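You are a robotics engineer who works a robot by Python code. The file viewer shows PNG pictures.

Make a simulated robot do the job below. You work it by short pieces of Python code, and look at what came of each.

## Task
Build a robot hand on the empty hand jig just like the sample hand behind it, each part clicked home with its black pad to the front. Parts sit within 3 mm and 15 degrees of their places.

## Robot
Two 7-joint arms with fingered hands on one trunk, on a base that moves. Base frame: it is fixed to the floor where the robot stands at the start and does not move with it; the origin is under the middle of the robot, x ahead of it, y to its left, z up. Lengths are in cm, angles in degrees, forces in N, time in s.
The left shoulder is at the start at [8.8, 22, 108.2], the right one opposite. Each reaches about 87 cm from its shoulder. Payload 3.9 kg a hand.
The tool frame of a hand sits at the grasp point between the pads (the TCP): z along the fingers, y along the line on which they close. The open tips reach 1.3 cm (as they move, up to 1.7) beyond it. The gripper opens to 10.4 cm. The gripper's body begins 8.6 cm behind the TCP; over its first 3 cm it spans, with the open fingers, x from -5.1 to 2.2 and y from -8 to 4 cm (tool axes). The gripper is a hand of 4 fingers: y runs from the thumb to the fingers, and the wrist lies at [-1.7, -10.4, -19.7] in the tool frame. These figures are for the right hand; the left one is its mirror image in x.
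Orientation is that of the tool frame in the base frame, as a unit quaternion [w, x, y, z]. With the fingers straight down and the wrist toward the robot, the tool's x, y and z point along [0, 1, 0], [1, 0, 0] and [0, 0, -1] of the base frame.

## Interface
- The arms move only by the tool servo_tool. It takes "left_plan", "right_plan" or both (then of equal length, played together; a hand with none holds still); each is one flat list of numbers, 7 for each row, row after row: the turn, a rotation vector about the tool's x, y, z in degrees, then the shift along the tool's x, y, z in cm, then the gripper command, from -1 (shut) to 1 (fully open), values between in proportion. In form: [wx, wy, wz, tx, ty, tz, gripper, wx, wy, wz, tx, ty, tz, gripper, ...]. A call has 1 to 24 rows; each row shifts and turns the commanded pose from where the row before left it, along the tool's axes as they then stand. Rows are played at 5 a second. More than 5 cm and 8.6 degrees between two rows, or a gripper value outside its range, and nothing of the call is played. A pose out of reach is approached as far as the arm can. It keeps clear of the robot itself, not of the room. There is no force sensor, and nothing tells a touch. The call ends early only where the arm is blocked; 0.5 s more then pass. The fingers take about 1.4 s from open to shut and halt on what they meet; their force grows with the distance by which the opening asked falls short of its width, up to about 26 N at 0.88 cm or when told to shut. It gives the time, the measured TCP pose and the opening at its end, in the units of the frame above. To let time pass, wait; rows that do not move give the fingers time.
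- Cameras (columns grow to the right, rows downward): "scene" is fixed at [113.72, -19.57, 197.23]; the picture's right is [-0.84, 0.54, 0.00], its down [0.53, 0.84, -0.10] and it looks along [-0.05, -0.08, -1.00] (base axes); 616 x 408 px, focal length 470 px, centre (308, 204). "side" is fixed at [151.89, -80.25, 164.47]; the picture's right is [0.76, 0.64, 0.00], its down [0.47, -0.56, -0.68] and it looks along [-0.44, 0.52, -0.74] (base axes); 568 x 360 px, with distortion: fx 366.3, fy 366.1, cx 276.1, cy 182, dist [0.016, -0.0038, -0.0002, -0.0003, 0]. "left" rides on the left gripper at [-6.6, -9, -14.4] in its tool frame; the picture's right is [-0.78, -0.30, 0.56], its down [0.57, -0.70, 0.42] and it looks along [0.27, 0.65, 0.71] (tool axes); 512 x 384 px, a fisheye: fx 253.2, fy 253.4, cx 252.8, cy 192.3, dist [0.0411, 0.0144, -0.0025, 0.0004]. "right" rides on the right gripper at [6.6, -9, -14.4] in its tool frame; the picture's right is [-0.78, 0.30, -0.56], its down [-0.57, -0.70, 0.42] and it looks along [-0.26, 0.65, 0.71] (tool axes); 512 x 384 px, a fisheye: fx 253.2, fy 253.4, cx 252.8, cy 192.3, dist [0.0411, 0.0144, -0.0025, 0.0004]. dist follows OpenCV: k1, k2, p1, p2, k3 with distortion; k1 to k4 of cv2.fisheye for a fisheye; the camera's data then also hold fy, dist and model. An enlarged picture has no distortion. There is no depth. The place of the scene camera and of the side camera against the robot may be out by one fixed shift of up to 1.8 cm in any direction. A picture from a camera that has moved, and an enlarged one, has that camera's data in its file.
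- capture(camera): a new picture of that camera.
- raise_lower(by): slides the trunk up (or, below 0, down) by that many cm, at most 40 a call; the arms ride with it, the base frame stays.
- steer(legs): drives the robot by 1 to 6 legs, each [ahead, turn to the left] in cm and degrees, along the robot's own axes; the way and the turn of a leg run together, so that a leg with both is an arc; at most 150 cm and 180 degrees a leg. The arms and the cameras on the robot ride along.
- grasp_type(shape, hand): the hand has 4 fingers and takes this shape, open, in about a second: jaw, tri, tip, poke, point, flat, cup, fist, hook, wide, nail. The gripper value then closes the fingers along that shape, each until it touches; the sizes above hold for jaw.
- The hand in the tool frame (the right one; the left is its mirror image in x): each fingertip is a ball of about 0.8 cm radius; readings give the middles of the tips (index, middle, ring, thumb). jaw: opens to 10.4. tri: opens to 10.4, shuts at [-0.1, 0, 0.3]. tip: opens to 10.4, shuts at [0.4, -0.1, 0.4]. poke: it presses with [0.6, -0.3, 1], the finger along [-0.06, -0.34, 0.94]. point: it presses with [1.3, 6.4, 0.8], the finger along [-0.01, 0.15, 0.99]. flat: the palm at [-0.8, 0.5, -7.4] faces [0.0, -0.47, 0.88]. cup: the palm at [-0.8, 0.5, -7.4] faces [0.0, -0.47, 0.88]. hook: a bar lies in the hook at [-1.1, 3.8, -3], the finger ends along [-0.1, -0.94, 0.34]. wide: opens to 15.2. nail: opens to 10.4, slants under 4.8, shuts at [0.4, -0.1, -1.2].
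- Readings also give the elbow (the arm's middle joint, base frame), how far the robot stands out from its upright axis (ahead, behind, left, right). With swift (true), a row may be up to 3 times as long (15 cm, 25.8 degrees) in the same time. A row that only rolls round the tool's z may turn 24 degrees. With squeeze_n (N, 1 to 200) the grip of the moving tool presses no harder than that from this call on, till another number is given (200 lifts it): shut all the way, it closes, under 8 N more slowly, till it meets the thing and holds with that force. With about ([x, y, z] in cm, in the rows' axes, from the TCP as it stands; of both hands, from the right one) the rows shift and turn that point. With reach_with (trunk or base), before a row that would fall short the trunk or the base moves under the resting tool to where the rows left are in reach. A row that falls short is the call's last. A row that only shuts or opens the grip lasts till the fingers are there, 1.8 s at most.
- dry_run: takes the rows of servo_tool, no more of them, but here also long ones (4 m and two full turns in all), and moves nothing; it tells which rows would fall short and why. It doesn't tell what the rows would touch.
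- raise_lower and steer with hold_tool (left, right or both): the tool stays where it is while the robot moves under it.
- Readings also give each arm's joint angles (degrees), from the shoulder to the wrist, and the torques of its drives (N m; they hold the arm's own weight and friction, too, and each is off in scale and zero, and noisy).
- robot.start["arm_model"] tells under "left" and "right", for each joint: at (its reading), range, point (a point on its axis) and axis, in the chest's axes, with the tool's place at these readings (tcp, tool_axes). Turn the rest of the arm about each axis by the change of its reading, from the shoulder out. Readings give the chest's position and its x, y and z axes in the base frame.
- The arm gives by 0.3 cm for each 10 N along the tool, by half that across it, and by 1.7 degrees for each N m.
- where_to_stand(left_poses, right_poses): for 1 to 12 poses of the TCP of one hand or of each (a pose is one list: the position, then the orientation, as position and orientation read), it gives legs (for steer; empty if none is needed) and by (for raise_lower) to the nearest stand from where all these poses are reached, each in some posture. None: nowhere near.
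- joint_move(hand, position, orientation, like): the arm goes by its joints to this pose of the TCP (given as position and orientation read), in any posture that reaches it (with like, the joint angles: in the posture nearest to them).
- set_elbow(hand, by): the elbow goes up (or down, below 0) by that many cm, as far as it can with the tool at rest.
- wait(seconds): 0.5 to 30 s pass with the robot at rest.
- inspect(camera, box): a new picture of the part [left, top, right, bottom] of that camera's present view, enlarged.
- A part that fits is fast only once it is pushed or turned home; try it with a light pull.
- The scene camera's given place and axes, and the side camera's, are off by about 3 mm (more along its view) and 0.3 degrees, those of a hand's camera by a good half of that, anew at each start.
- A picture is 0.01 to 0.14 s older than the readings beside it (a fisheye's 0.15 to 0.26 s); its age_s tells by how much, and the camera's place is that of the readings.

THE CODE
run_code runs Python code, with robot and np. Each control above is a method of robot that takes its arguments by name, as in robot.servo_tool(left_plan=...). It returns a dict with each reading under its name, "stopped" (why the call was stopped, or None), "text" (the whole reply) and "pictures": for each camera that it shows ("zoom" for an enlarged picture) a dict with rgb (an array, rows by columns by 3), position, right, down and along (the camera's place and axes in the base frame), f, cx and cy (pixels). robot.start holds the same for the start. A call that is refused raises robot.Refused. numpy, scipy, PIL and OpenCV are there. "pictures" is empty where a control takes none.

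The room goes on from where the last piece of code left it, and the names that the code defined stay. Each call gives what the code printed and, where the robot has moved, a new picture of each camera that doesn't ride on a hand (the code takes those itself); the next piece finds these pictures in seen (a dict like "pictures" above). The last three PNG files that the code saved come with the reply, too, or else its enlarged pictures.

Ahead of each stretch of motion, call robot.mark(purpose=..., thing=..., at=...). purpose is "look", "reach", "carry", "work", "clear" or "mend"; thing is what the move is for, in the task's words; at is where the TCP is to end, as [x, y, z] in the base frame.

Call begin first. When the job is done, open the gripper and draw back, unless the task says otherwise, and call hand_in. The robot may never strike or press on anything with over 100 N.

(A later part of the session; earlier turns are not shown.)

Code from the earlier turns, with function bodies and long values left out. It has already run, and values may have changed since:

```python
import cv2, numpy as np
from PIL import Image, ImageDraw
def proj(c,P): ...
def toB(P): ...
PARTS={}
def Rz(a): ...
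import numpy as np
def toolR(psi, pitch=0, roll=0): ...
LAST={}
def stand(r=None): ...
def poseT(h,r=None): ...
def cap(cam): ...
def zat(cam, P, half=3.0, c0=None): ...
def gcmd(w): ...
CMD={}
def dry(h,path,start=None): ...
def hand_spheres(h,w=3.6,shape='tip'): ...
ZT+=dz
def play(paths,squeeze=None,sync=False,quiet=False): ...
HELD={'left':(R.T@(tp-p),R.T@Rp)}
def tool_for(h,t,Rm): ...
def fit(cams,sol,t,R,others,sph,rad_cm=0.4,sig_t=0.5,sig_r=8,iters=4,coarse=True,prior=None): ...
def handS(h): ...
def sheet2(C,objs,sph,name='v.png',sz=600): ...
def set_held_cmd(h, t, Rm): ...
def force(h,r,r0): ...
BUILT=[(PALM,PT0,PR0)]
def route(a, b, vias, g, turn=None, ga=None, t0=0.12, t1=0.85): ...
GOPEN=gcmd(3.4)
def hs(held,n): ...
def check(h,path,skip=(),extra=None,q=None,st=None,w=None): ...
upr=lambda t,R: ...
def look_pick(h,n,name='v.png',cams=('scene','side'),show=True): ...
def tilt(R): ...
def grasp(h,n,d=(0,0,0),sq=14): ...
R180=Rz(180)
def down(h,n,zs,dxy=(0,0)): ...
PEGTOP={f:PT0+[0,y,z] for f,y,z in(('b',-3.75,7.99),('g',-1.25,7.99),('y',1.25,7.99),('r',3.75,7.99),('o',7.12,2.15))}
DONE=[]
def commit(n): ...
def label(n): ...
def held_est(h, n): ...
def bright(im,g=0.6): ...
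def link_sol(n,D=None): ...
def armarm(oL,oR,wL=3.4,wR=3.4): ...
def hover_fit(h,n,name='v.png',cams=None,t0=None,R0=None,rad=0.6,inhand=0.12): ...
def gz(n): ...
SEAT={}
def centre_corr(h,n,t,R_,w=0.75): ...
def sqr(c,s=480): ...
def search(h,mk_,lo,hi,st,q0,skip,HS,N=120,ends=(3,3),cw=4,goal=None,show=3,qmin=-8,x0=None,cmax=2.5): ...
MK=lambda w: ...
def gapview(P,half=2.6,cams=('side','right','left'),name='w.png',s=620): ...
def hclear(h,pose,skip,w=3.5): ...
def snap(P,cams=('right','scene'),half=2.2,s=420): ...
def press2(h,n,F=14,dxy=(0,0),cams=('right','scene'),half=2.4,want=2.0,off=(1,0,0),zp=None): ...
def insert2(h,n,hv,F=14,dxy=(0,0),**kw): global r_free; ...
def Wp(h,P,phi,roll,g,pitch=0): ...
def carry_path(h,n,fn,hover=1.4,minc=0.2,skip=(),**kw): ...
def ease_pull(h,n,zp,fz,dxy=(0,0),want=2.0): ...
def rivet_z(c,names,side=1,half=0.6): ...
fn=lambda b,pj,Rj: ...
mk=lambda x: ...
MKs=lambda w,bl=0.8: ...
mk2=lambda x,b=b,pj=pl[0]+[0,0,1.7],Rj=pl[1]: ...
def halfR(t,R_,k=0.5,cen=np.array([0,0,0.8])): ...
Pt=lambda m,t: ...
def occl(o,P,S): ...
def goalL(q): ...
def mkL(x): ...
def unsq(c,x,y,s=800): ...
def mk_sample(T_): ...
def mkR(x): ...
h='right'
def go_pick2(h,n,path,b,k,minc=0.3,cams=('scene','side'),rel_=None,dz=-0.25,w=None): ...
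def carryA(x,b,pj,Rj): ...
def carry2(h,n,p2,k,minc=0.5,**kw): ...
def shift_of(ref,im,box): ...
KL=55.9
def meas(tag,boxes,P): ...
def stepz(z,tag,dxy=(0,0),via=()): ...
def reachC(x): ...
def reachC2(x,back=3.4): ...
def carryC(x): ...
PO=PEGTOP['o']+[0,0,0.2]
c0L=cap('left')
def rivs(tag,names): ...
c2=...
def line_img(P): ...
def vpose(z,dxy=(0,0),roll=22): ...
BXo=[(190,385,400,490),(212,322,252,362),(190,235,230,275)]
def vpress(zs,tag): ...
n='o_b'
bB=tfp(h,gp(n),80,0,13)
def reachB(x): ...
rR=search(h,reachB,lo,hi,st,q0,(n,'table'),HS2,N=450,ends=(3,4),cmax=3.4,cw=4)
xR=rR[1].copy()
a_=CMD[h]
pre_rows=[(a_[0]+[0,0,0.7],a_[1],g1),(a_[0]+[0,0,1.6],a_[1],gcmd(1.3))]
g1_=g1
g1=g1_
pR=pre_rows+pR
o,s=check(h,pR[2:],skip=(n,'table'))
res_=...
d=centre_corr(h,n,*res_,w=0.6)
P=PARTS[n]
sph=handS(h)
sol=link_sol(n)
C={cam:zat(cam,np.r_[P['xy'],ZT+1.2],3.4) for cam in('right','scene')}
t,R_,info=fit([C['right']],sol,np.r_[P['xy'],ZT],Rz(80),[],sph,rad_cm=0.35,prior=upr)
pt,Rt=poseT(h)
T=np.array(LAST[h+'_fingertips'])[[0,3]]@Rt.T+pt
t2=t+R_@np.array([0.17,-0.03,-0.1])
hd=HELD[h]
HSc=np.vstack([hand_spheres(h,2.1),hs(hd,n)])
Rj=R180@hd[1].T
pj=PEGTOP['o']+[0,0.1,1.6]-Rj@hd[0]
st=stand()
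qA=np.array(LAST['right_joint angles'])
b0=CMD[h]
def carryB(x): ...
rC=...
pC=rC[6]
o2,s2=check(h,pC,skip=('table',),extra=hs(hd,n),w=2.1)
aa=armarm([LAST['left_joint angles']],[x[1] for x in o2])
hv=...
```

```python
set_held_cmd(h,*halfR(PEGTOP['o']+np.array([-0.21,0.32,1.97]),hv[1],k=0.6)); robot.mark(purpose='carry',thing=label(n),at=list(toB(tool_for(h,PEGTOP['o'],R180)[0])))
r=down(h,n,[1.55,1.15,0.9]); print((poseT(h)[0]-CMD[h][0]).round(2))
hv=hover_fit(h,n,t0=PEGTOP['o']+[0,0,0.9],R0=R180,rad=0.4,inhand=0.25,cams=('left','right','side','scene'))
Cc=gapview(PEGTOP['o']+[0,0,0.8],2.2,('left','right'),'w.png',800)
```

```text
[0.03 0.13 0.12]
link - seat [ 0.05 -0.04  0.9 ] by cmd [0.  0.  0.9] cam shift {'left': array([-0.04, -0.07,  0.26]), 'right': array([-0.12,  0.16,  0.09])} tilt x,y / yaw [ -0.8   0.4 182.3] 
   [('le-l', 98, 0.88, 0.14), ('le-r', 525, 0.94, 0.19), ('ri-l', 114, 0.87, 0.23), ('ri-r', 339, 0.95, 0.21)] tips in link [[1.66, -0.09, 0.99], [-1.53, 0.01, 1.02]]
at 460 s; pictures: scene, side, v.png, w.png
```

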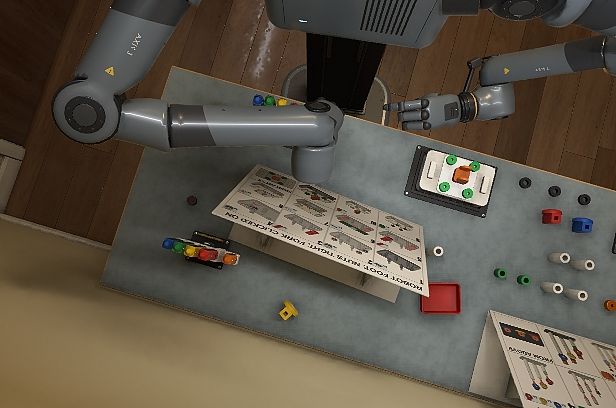

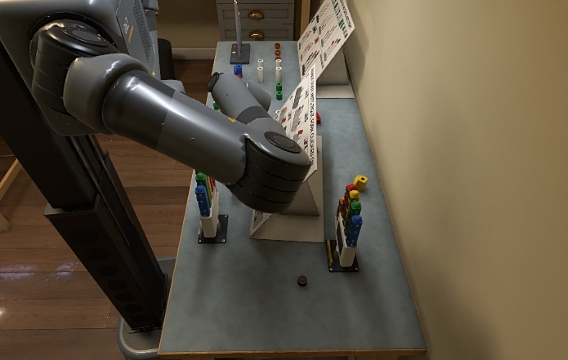

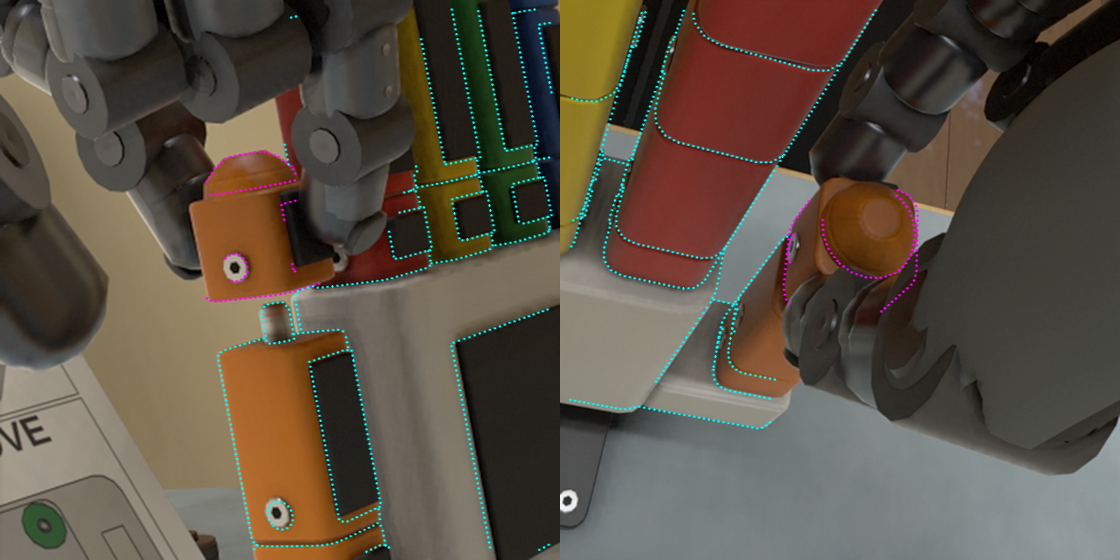

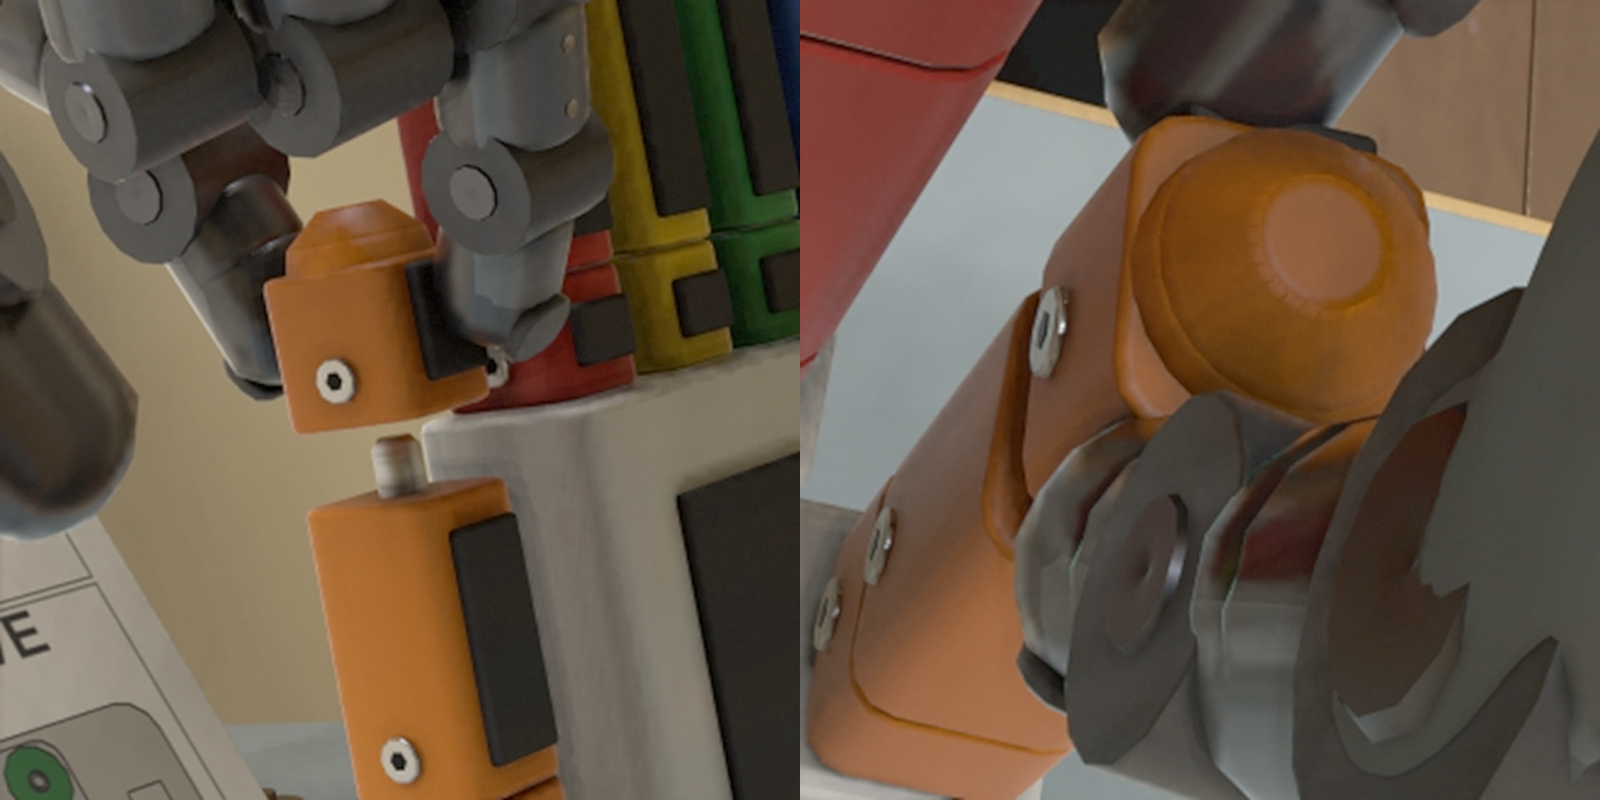

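```python
t_,Rh=halfR(PEGTOP['o']+np.array([0.04,-0.03,0.9]),hv[1],k=0.4,cen=np.array([0,0,0.1]))
set_held_cmd(h,t_,Rh); r_free=LAST; c0L=cap('left'); PB=np.array([-0.17,7.23,94.3])
robot.mark(purpose='work',thing=label(n),at=list(toB(tool_for(h,PEGTOP['o'],R180)[0])))
def st_(zs,tag,pic=True):
    r=down(h,n,zs); fz=force(h,r,r_free); T=r[h+'_fingertips']; print(tag,'z',round(zs[-1],2),'F',fz,'lag',(poseT(h)[0]-CMD[h][0]).round(2),'tips',T[0],T[3])
    c=None
    if pic:
        c=zat('left',PB,3.4,c0L); print('    rivets',rivet_z(dict(c,position=c['position']+np.array([0.2,-0.4,0.15])),['o_a','o_c','o_b'],1,0.55).tolist())
    return fz,c,T[0][1]-T[3][1]
fz,cA,w_=st_([0.75,0.55,0.35,0.2],'on peg'); ims=[sqr(cA,620)]
if fz[2]>-6.5:
    fz,cB,w_=st_([0.0,-0.25,-0.5],'press'); ims.append(sqr(cB,620)); zc=-0.5
    if w_<2.75:
        p,R=CMD[h]; play({h:[(p,R,GOPEN)]},quiet=True); print('SLIP: opened')
Image.fromarray(np.hstack(ims)).save('w.png')
```

```text
on peg z 0.2 F [ 0.2  0.2 -4.4] lag [-0.01 -0.04  0.27] tips [0.72, 1.47, 0.44] [-0.04, -1.63, 0.26]
    rivets [[0.025, -0.047], [0.052, 0.005], [-0.004, 0.341]]
press z -0.5 F [ 0.2  1.4 -8.9] lag [-0.04  0.08  0.64] tips [0.72, 1.47, 0.44] [-0.04, -1.63, 0.26]
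    rivets [[0.006, -0.032], [0.032, 0.021], [-0.012, -0.057]]
at 462 s; pictures: scene, side, w.png
```

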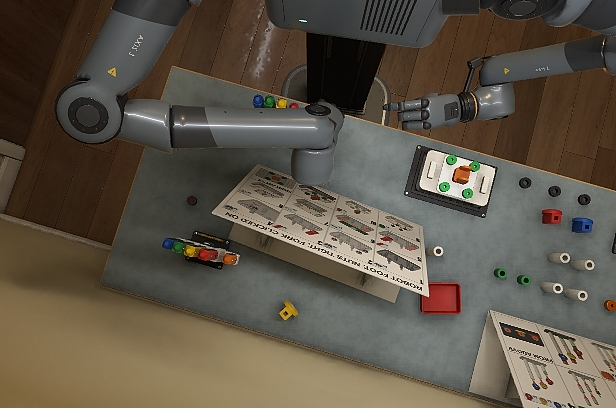

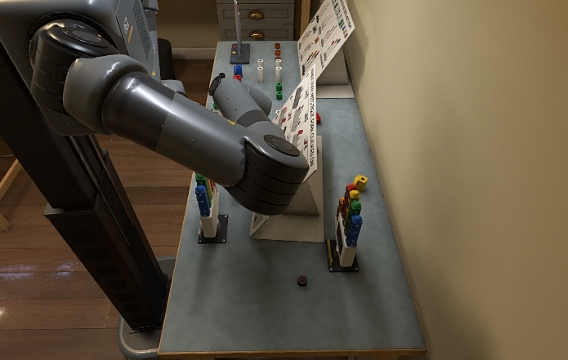

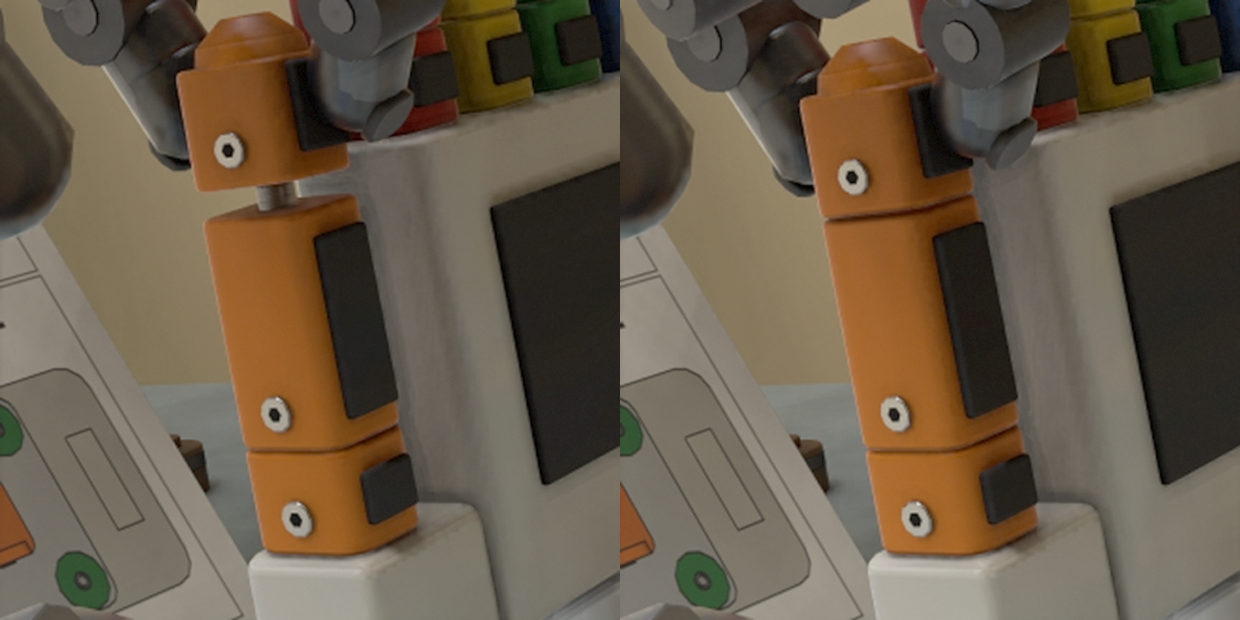

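```python
fz,cC,w_=st_([-0.63,-0.73],'press'); ims=[sqr(cC,620)]; zc=-0.73
z=zc+(-fz[2]-2.5)/24; fz,_,w_=st_([(zc+z)/2,z],'eased',False)
for k in range(3):
    if fz[2]>1.1: break
    z+=float(np.clip((2-fz[2])/30,0.06,0.2)); fz,_,w_=st_([z],'pull',False)
c=zat('left',PB,3.4,c0L); print('    rivets',rivet_z(dict(c,position=c['position']+np.array([0.2,-0.4,0.15])),['o_a','o_c','o_b'],1,0.55).tolist()); ims.append(sqr(c,620))
Image.fromarray(np.hstack(ims)).save('w.png')
```

```text
press z -0.73 F [  0.8   2.1 -14.4] lag [0.02 0.13 0.85] tips [0.72, 1.47, 0.44] [-0.04, -1.63, 0.26]
    rivets [[0.115, -0.074], [0.136, -0.018], [0.079, -0.127]]
eased z -0.23 F [ 0.9  0.7 -4.1] lag [0.03 0.13 0.45] tips [0.72, 1.47, 0.44] [-0.04, -1.63, 0.26]
pull z -0.03 F [ 0.7 -0.5  0.7] lag [-0.13  0.04  0.25] tips [0.72, 1.47, 0.44] [-0.04, -1.63, 0.26]
pull z 0.03 F [ 0.4  0.2 -0.9] lag [-0.12  0.05  0.2 ] tips [0.72, 1.47, 0.44] [-0.04, -1.63, 0.26]
pull z 0.12 F [ 0.6 -0.7  1.4] lag [-0.03  0.09  0.17] tips [0.72, 1.47, 0.44] [-0.04, -1.63, 0.26]
    rivets [[0.034, 0.049], [0.056, 0.104], [0.005, -0.025]]
at 464 s; pictures: scene, side, w.png
```

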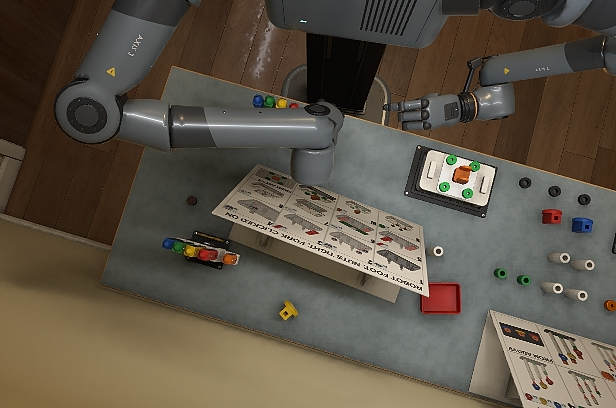

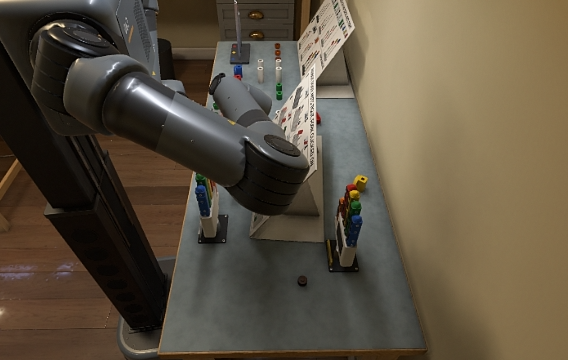

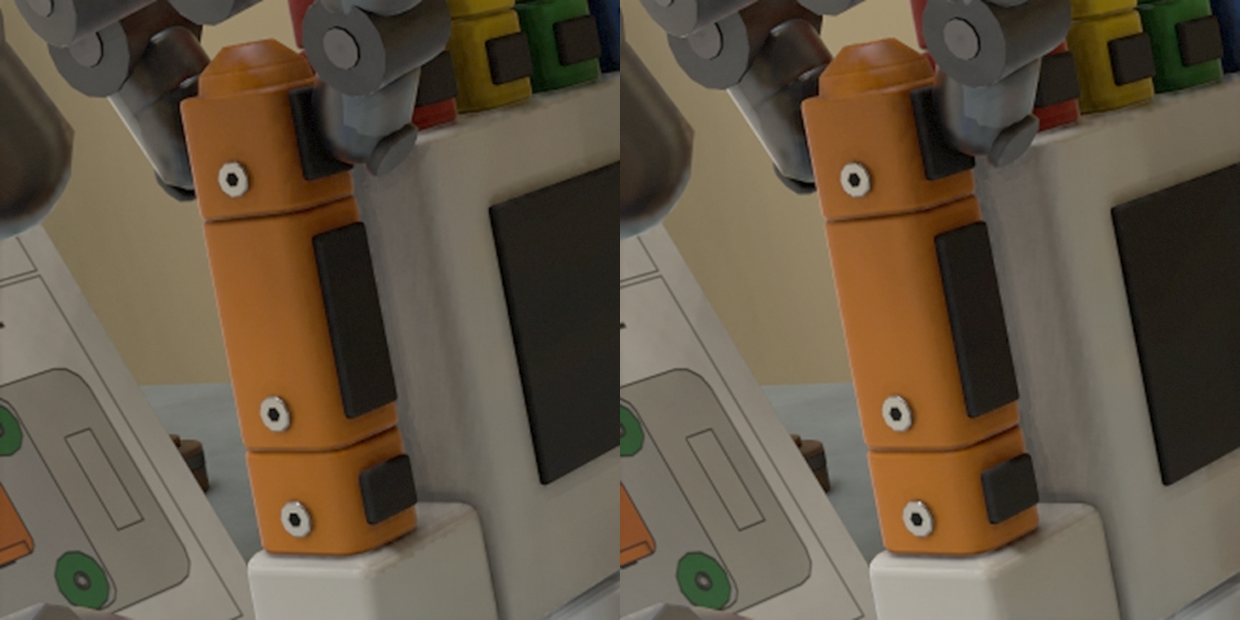

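```python
commit('o_b'); st=stand(); q0=np.array(LAST['right_joint angles']); a0=(CMD[h][0]+[0,0,-0.28],CMD[h][1])
def back(x):
    u1=(a0[0]+[0,0.7,2.6],a0[1]); u2=(a0[0]+[x[0],x[1],x[2]],a0[1]); m2=(np.array([x[3],x[4],x[5]]),toolR(x[6],x[7],x[8])); end=(np.array([x[9],x[10],x[11]]),toolR(x[12],x[13],x[14]))
    return MK([(*a0,GOPEN),(*u1,GOPEN),(*u2,GOPEN)]+route(u2,m2,[],GOPEN,turn=x[6]-180)[1:]+route(m2,end,[],GOPEN,turn=x[12]-x[6])[1:])
rR=search(h,back,[0,1.5,5, 2,2,112,150,5,10, 6,-22,104,110,5,0],[3,4,9, 8,10,117,172,22,30, 12,-18,110,140,20,20],st,q0,(),hand_spheres(h,3.4),N=160,ends=(3,0),cmax=5,cw=3)
pR=rR[6]; o,s=check(h,pR)
for i in range(0,len(o),2): print(i,pR[i][0].round(1),o[i][1].round(),o[i][2][:2])
if s[0]=='ok' and s[1][0][0]>0.3 and rR[4]>3 and dry(h,pR,CMD[h]):
    robot.mark(purpose='clear',thing=label(n),at=list(toB(pR[-1][0])))
    play({h:[(*a0,-1),(*a0,GOPEN)]},quiet=True); play({h:pR})
    ims=[sqr(zat('left',np.array([-0.17,1.5,98.5]),11.5),900),sqr(zat('right',np.array([-0.17,1.5,98.5]),11.5),900)]
    Image.fromarray(np.hstack(ims)).save('w.png')
```

```text
sc 23.0 [3.0, 4.0, 5.0, 7.0, 10.0, 113.0, 150.0, 11.0, 30.0, 9.0, -18.0, 108.0, 122.0, 14.0, 19.0] dq 9 m 14 c 5.1 16 rows; end [ 48. 102. -70. 121. 144. -83. -96.]
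  sc 23.0 [2.0, 4.0, 5.0, 5.0, 10.0, 114.0, 156.0, 8.0, 30.0, 10.0, -18.0, 109.0, 121.0, 13.0, 20.0] dq 10 m 14 c 5.1 16 rows; end [ 50. 102. -71. 120. 144. -84. -94.]
  sc 22.9 [2.0, 4.0, 5.0, 8.0, 10.0, 112.0, 150.0, 13.0, 29.0, 8.0, -18.0, 107.0, 111.0, 11.0, 20.0] dq 10 m 14 c 5.1 16 rows; end [ 47. 107. -72. 124. 145. -75. -91.]
   16 rows ok [(0.46, 'Bo', 26), (1.83, 'palm', 50), (2.04, 'Br', 50), (4.27, 'By', 50)] body 12.4 q [ 48. 102. -70. 121. 144. -83. -96.] el [ -3. -39. 143.] maxdq 9.0 margin 14
0 [ 0.   7.8 98.1] [ 63.  45. -90. 130.  99. -71. -62.] [(0.46, 'Bo', 26), (1.83, 'palm', 50)]
2 [  1.7  10.2 101.5] [ 66.  43. -85. 128. 106. -74. -61.] [(2.42, 'Bo', 26), (4.23, 'Br', 26)]
4 [  4.5  10.7 107.4] [ 70.  43. -77. 121. 122. -82. -59.] [(5.22, 'Br', 26), (7.59, 'By', 26)]
6 [  6.6   8.4 112.3] [ 70.  50. -72. 117. 135. -88. -56.] [(7.35, 'Br', 26), (8.34, 'By', 26)]
8 [  7.4   1.1 111.4] [ 64.  68. -70. 125. 137. -85. -63.] [(5.16, 'By', 26), (6.01, 'Br', 26)]
10 [  8.   -6.7 110. ] [ 57.  85. -69. 127. 139. -84. -75.] [(6.26, 'Bb', 26), (6.38, 'Bg', 26)]
12 [  8.6 -13.7 108.8] [ 51.  97. -69. 125. 142. -83. -88.] [(9.53, 'Bb', 26), (10.63, 'card', 52)]
14 [  8.9 -17.4 108.1] [ 48. 102. -70. 121. 144. -83. -95.] [(12.35, 'Bb', 23), (12.9, 'card', 51)]
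t=469.2 right p [  9.   -18.03 108.29] err (array([ 0.03, -0.03,  0.25]), array([ 0.28,  0.02, -0.17])) w 3.3 q [ 46. 102. -68. 120. 144. -84. -96.] el [ -3. -39. 143.] st [-22.4    9.52   7.65 136.41] [(12.86, 'Bb', 23), (13.39, 'card', 51), (14.67, 'Bg', 23)]
at 469 s; pictures: scene, side, w.png
```

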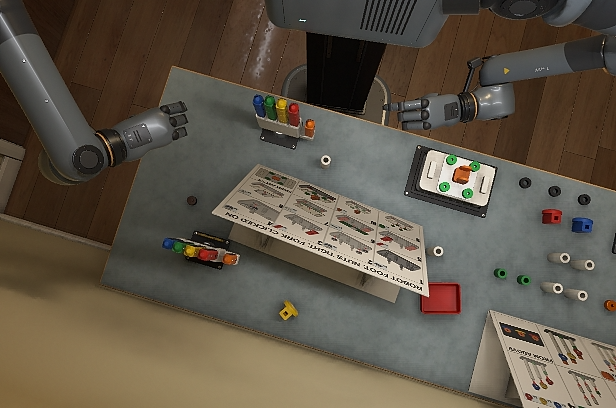

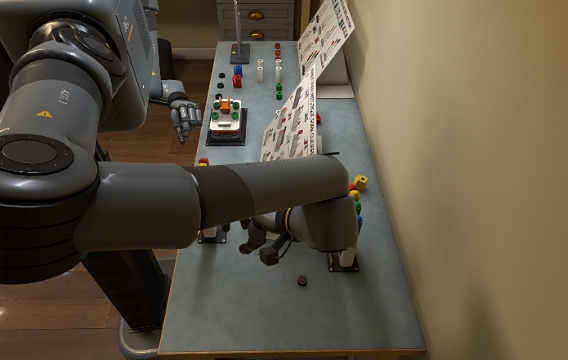

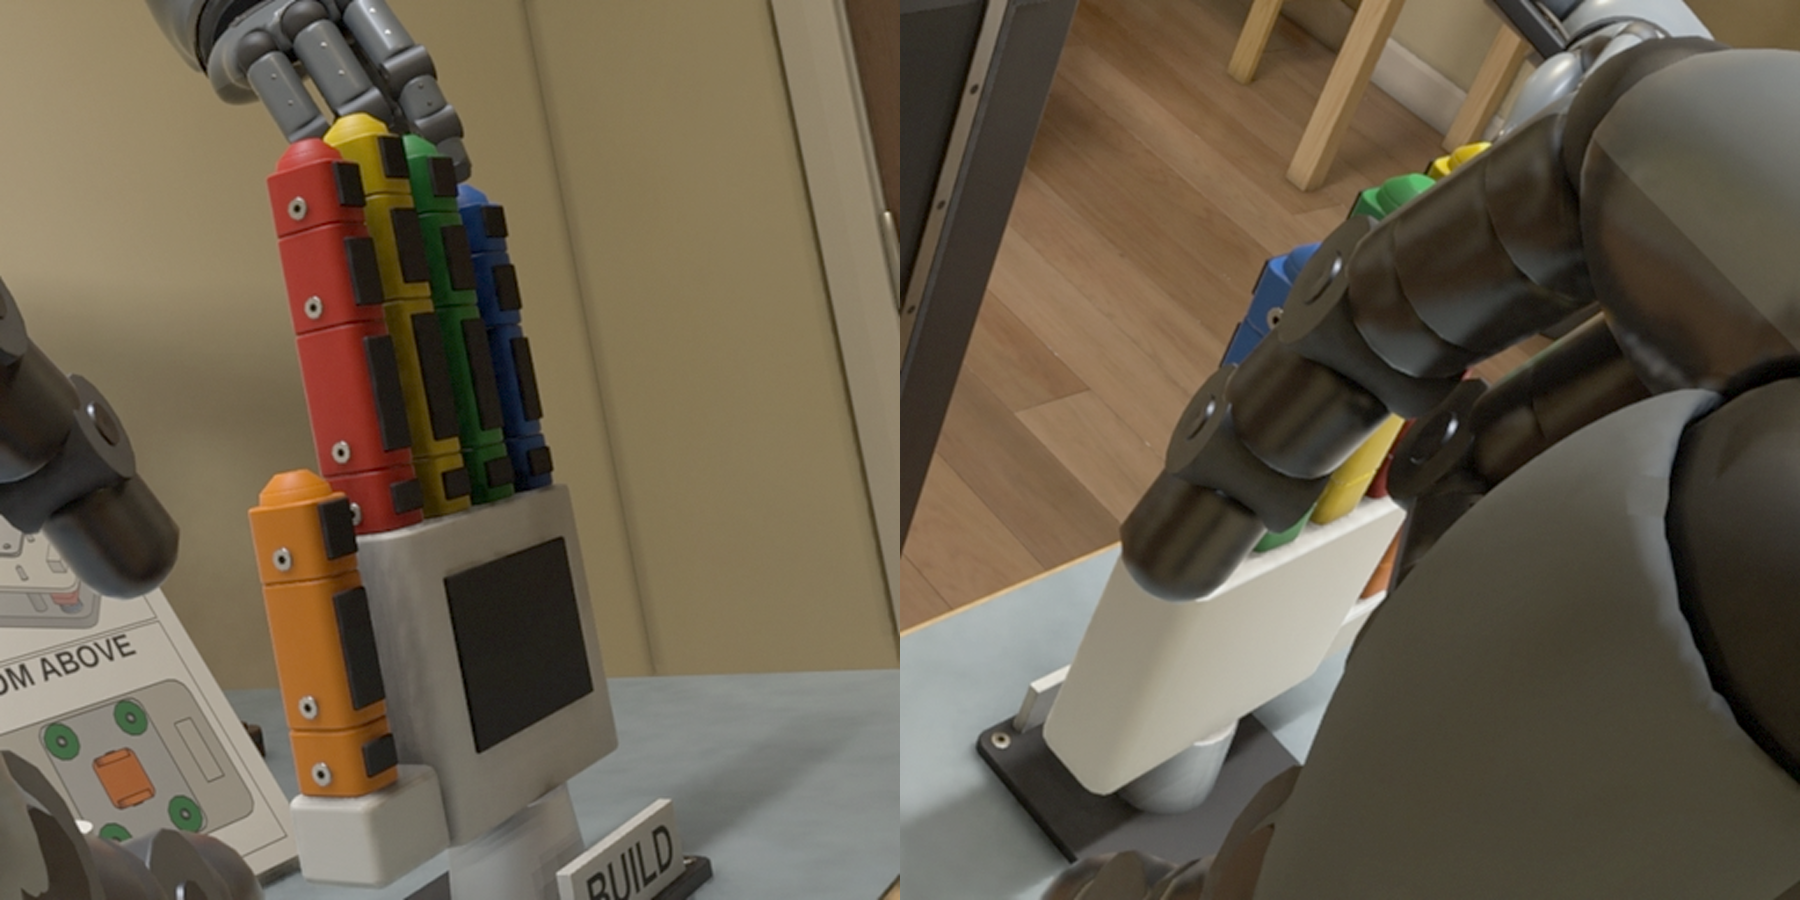

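```python
c0L=cap('left')
A=[zat('left',np.array(P),hf,c0L) for P,hf in [([-1,0.5,104],4.2),([-1,0.5,98.8],4.2),([-0.17,6.5,94.5],4.6),([-0.5,1,89],4.2)]]
Image.fromarray(np.hstack([sqr(c,950) for c in A[:2]])).save('v.png')
Image.fromarray(np.hstack([sqr(c,950) for c in A[2:]])).save('w.png')
c1_=zat('scene',np.array([-0.17,1.5,99.]),9); c2_=zat('scene',np.array([32.3,-7.0,99.]),9)
Image.fromarray(np.hstack([sqr(c1_,950),sqr(c2_,950)])).save('x.png')
```

```text
at 469 s; pictures: v.png, w.png, x.png
```

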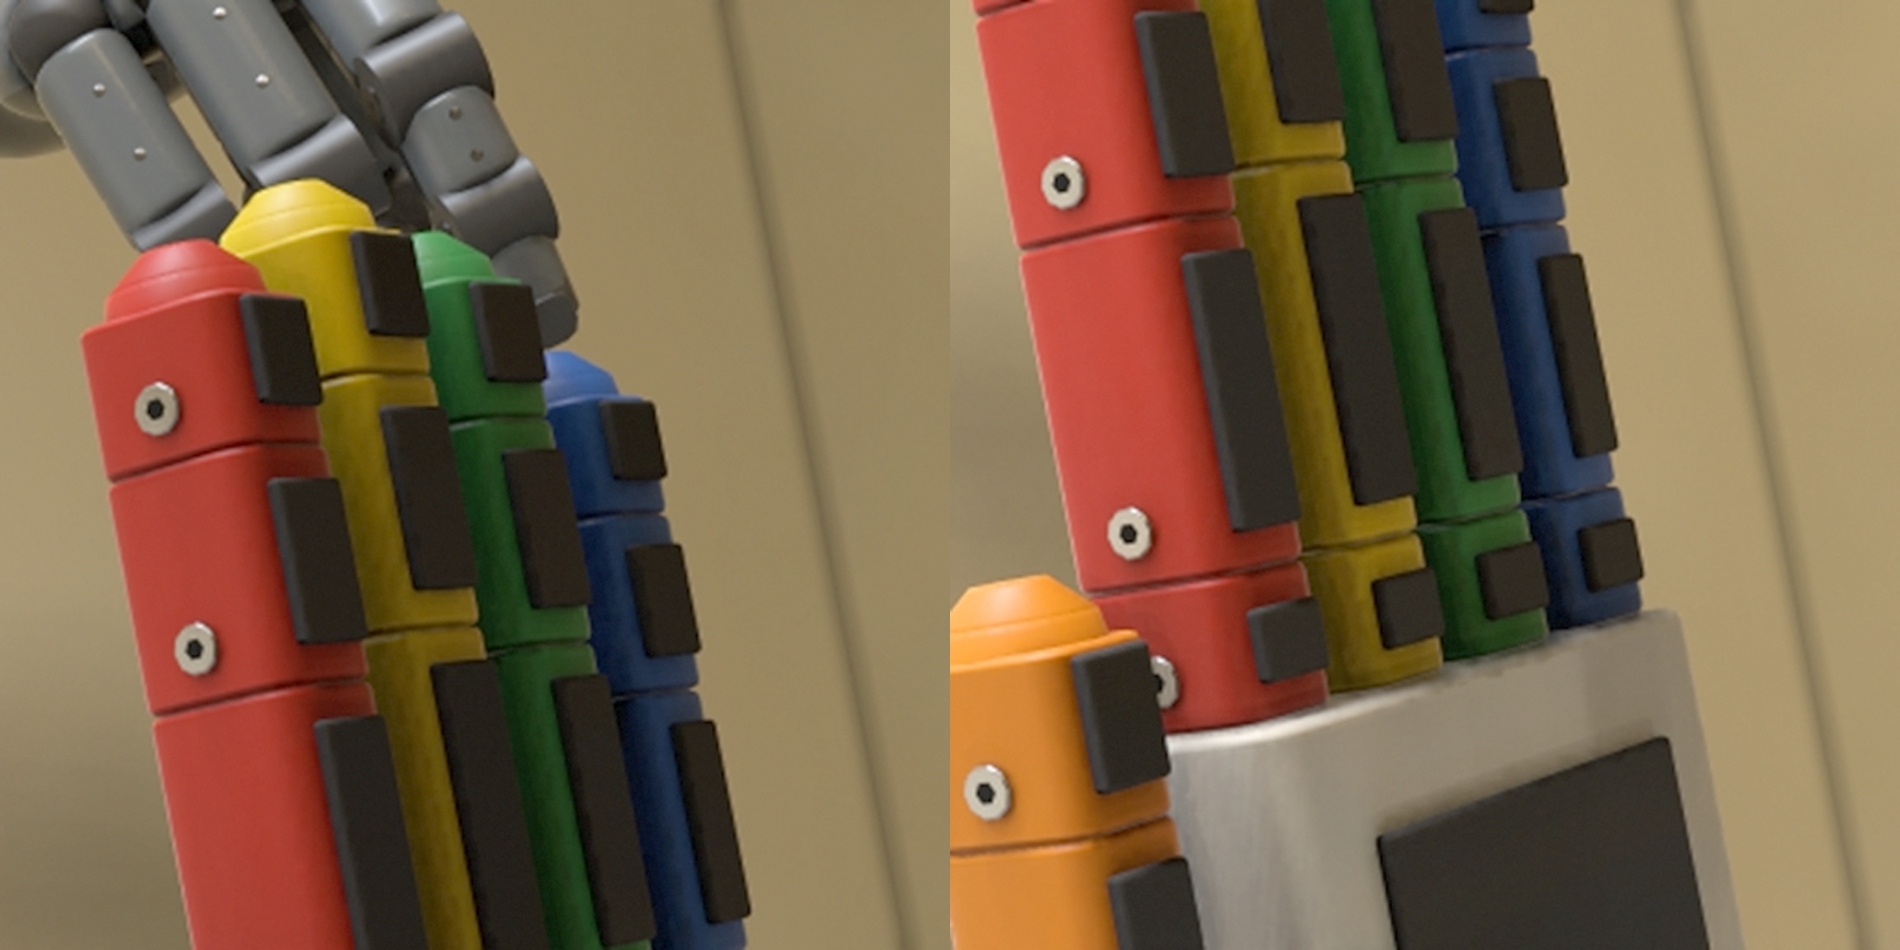

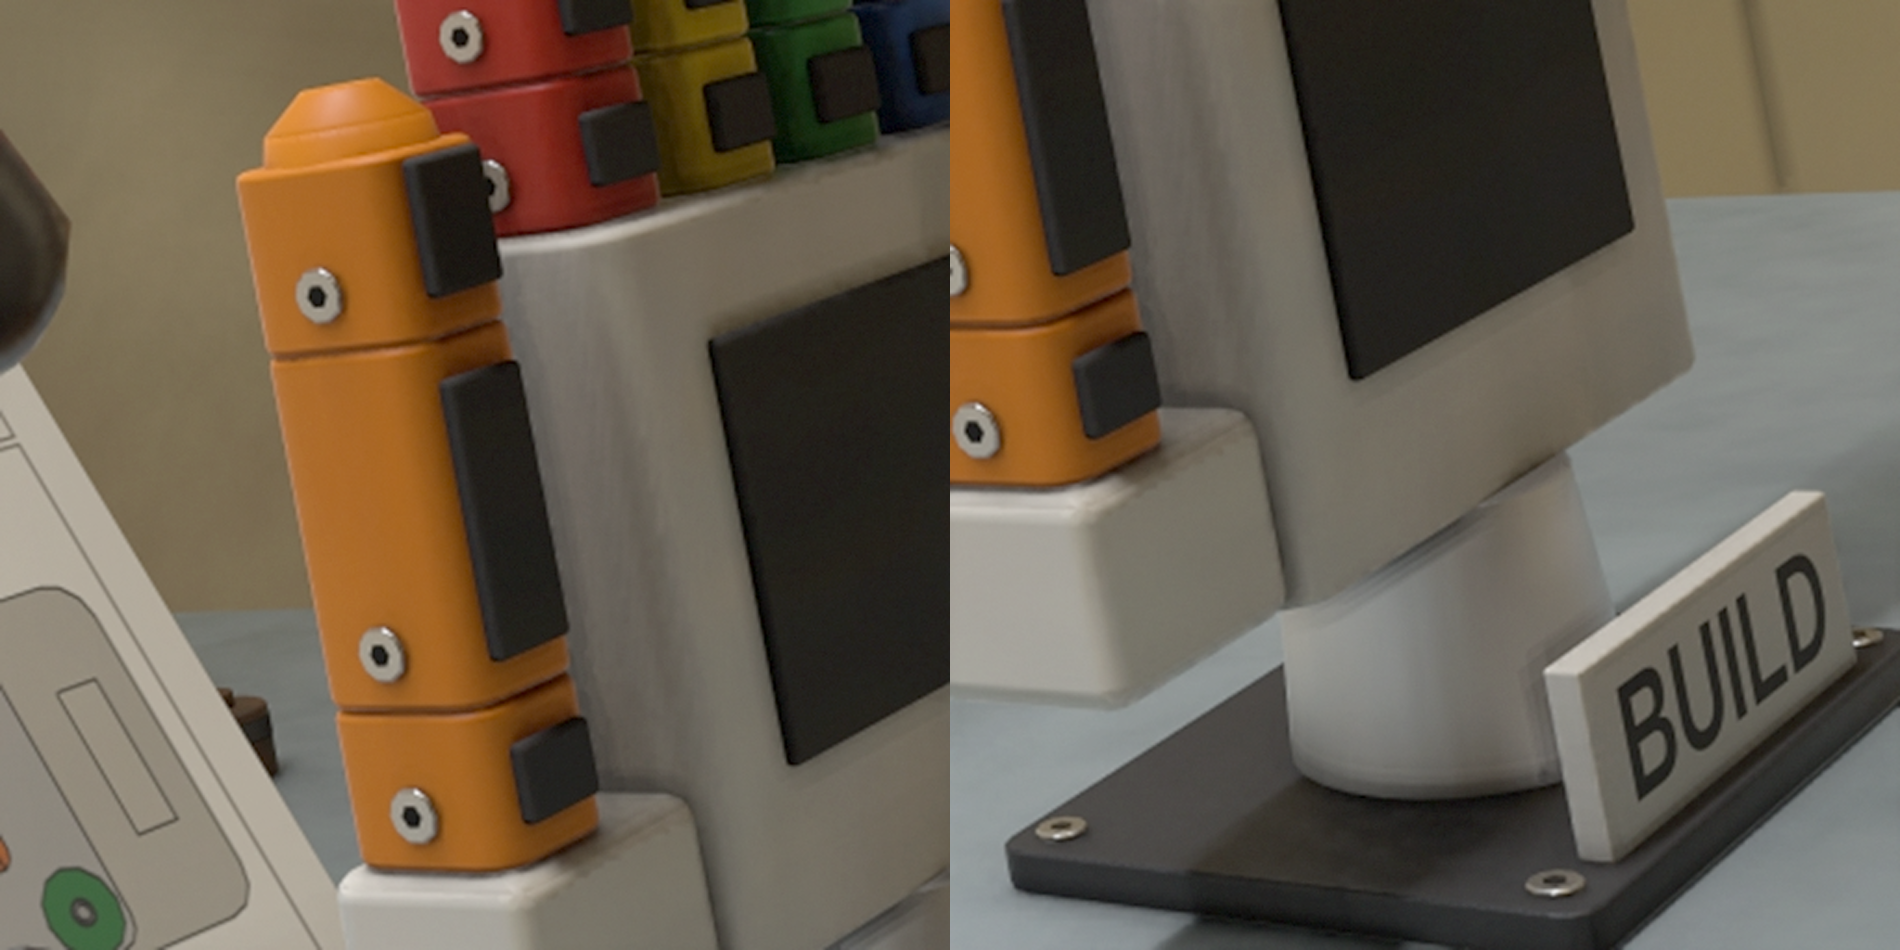

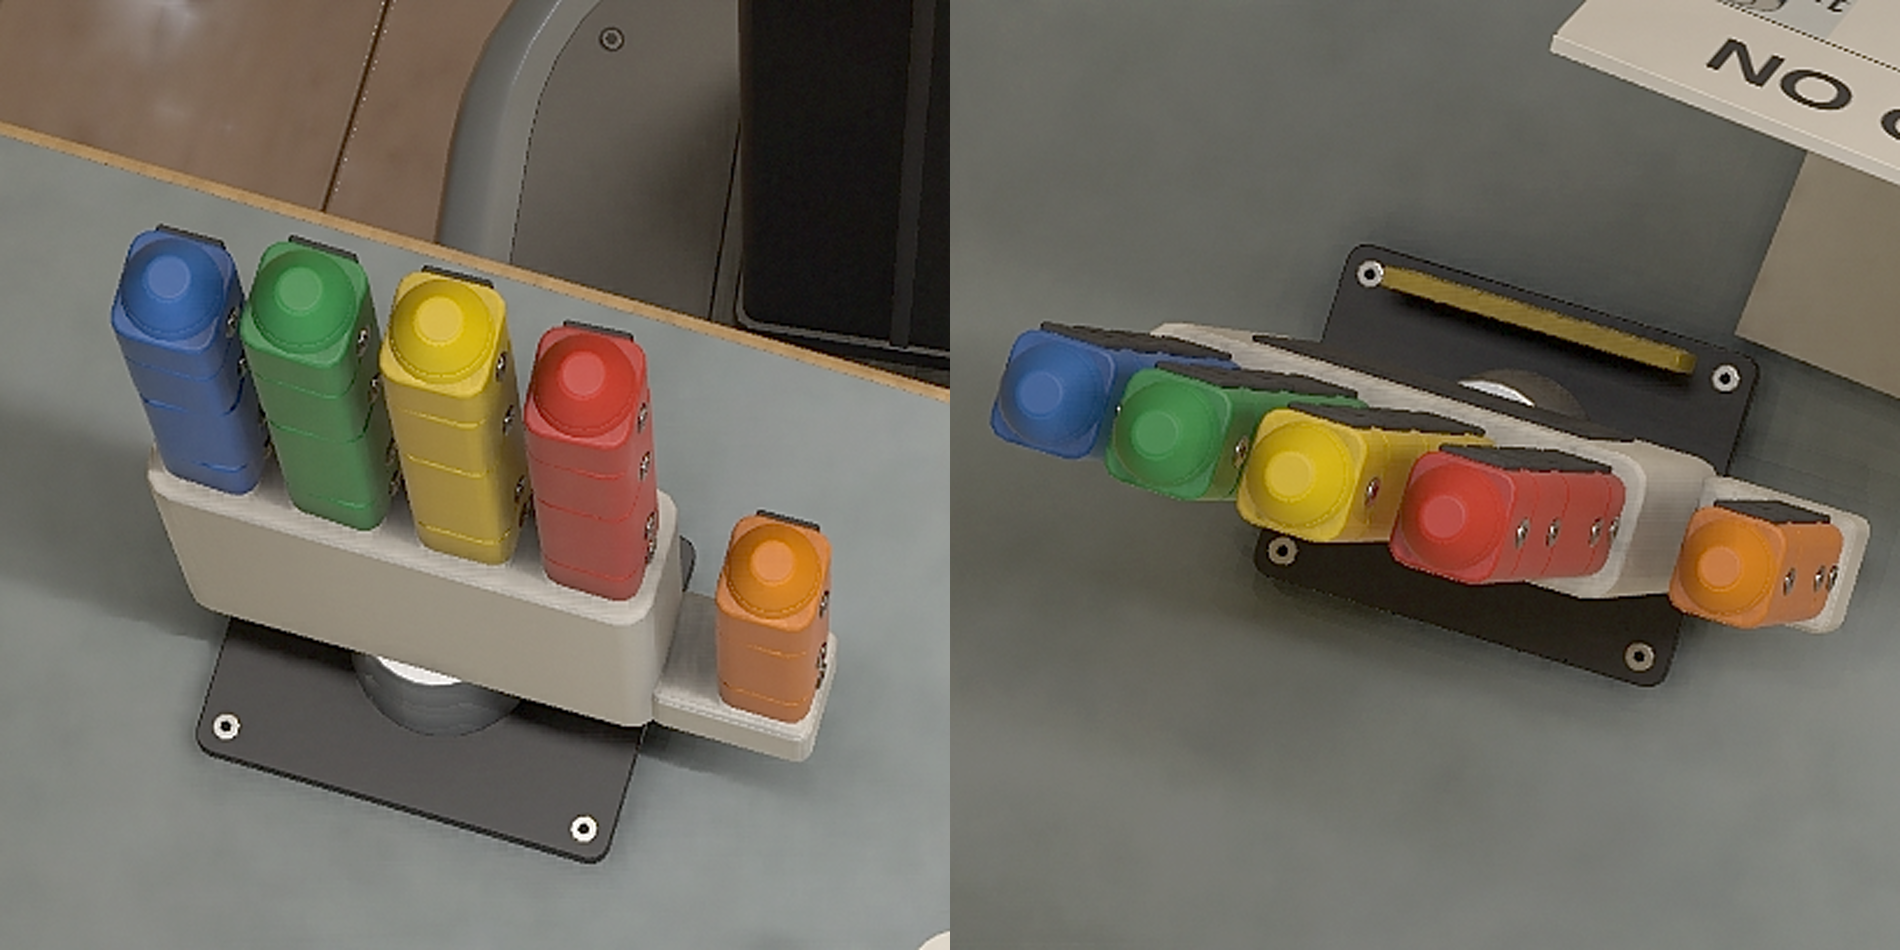

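```python
c0L=cap('left'); tiles=[]; sh=np.array([0.05,-0.2,0.2])
order={'b':['b_d','b_c','b_b','b_a'],'g':['g_d','g_c','g_a','g_b'],'y':['y_a','y_c','y_d','y_b'],'r':['r_c','r_b','r_d','r_a'],'o':['o_a','o_c','o_b']}
cols=[]
for f,names in order.items():
    col=[]
    for m in names[::-1]:
        t=BUILT[DONE.index(m)+1][1]; P=t+[-0.97,0,0]; c=zat('left',P,2.5,c0L); c['position']=c['position']+sh
        # rectify the front face: Y across, z up
        s=150; ys=np.linspace(1.25,-1.25,int(2.5*s)); zs=np.linspace(0.7,-0.7,int(1.4*s)); Y,Z=np.meshgrid(ys,zs)
        uv=proj(c,np.c_[np.full(Y.size,P[0]),P[1]+Y.ravel(),P[2]+Z.ravel()]).astype(np.float32).reshape(*Y.shape,2)
        im=np.ascontiguousarray(cv2.remap(bright(c['rgb'],0.55),uv[...,0],uv[...,1],cv2.INTER_CUBIC)); cv2.putText(im,m,(4,18),0,0.6,(255,255,255),1); col.append(im)
    while len(col)<4: col.insert(0,np.zeros_like(col[0]))
    cols.append(np.vstack(col))
Image.fromarray(np.hstack(cols[::-1])).save('v.png')
s0=robot.start['pictures']['scene']['rgb']; s1=robot.capture(camera='scene')['pictures']['scene']['rgb']
Image.fromarray(cv2.resize(np.hstack([s0,s1]),None,fx=1.55,fy=1.55,interpolation=cv2.INTER_CUBIC)).save('w.png')
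print(LAST['left_gripper_width'],LAST['right_gripper_width'])
```

```text
3.24 3.3
at 469 s; pictures: v.png, w.png
```

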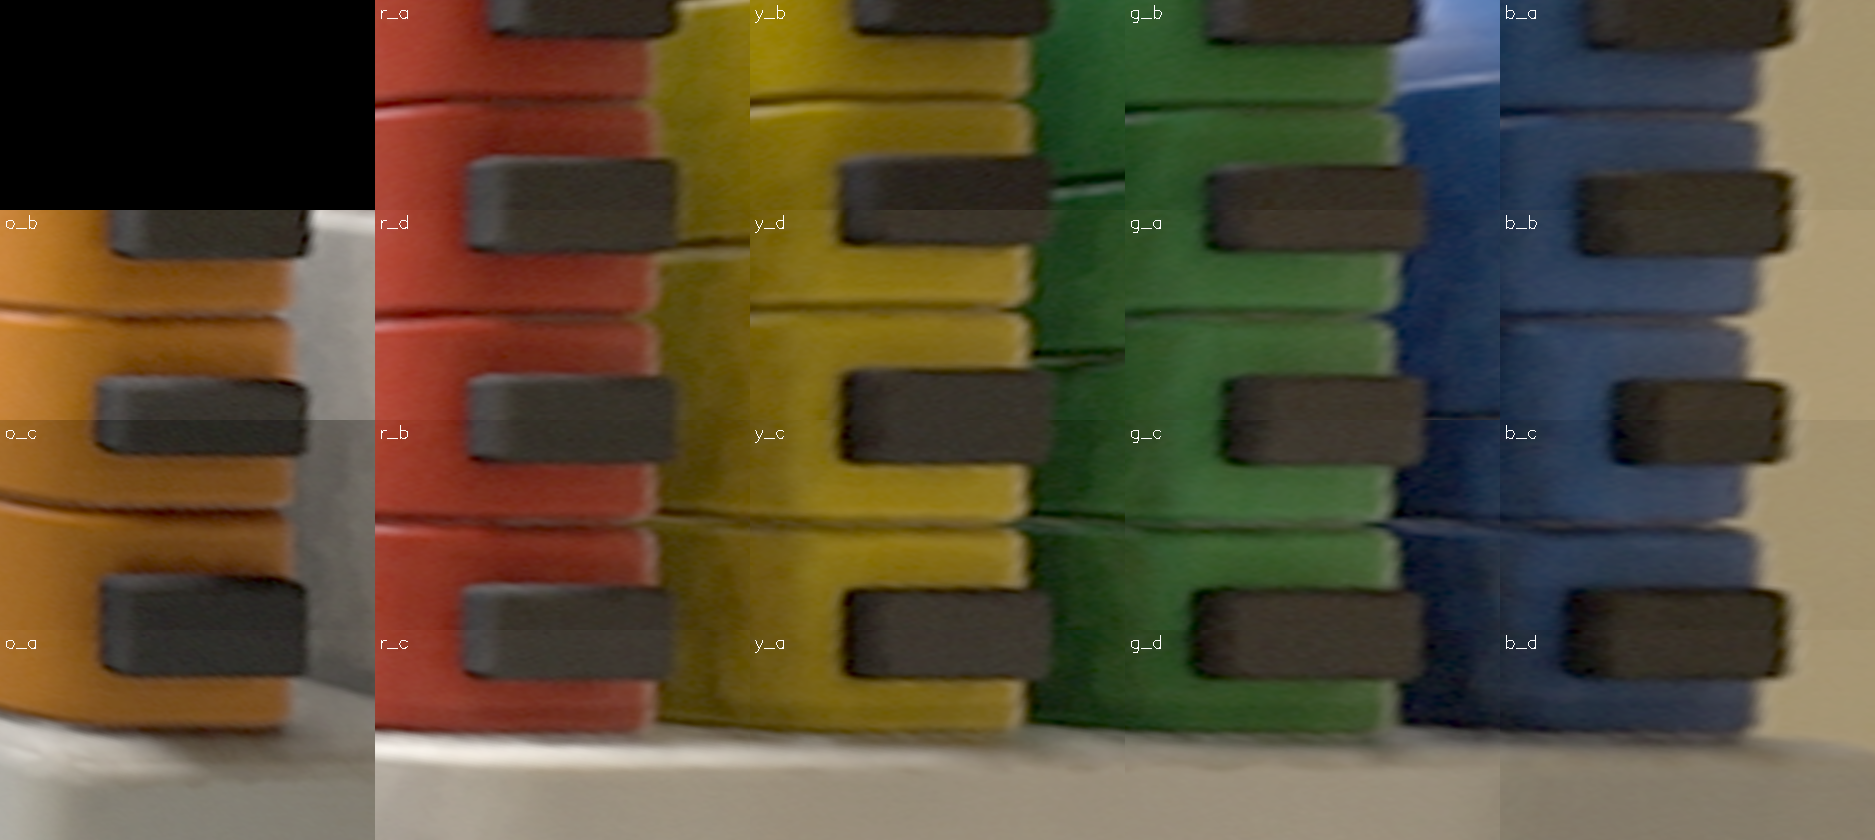

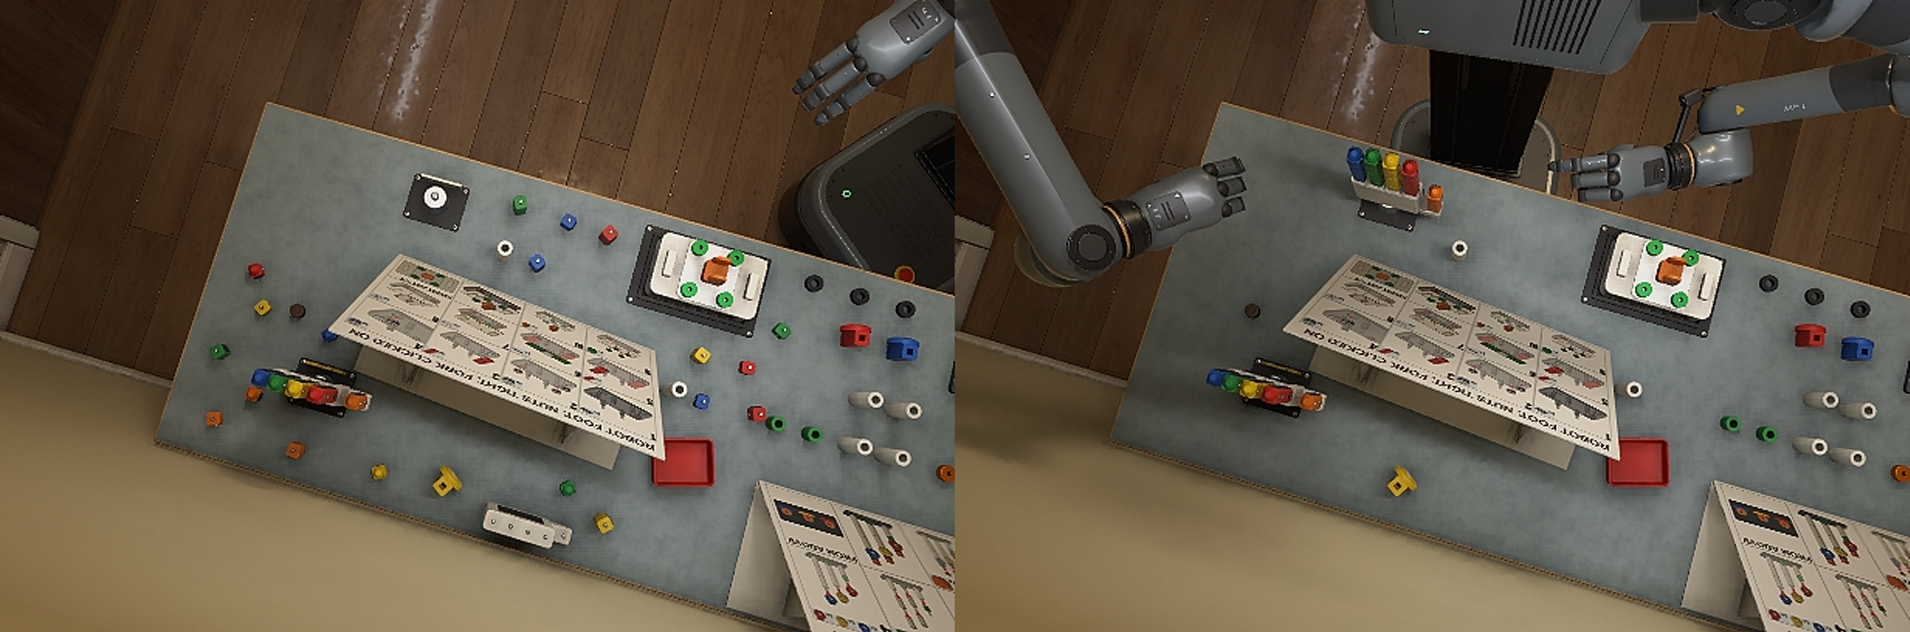

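```python
cl={k:hclear(k,CMD[k],(),10.4)[:2] for k in('left','right')}; print(cl)
if all(v[0][0]>3 for v in cl.values()):
    robot.mark(purpose='clear',thing='robot hand',at=list(toB(CMD['right'][0])))
    r=play({k:[(*CMD[k],1.0)] for k in('left','right')},quiet=True); print(r['left_gripper_width'],r['right_gripper_width'],r['stopped'])
Image.fromarray(sqr(zat('left',np.array([-0.17,1.5,98.5]),11.5),900)).save('w.png')
```

```text
{'left': [(5.39, 'foot', 36), (6.46, 'fork', 36)], 'right': [(10.04, 'Bb', 9), (11.9, 'Bg', 9)]}
10.39 10.18 None
at 471 s; pictures: scene, side, w.png
```

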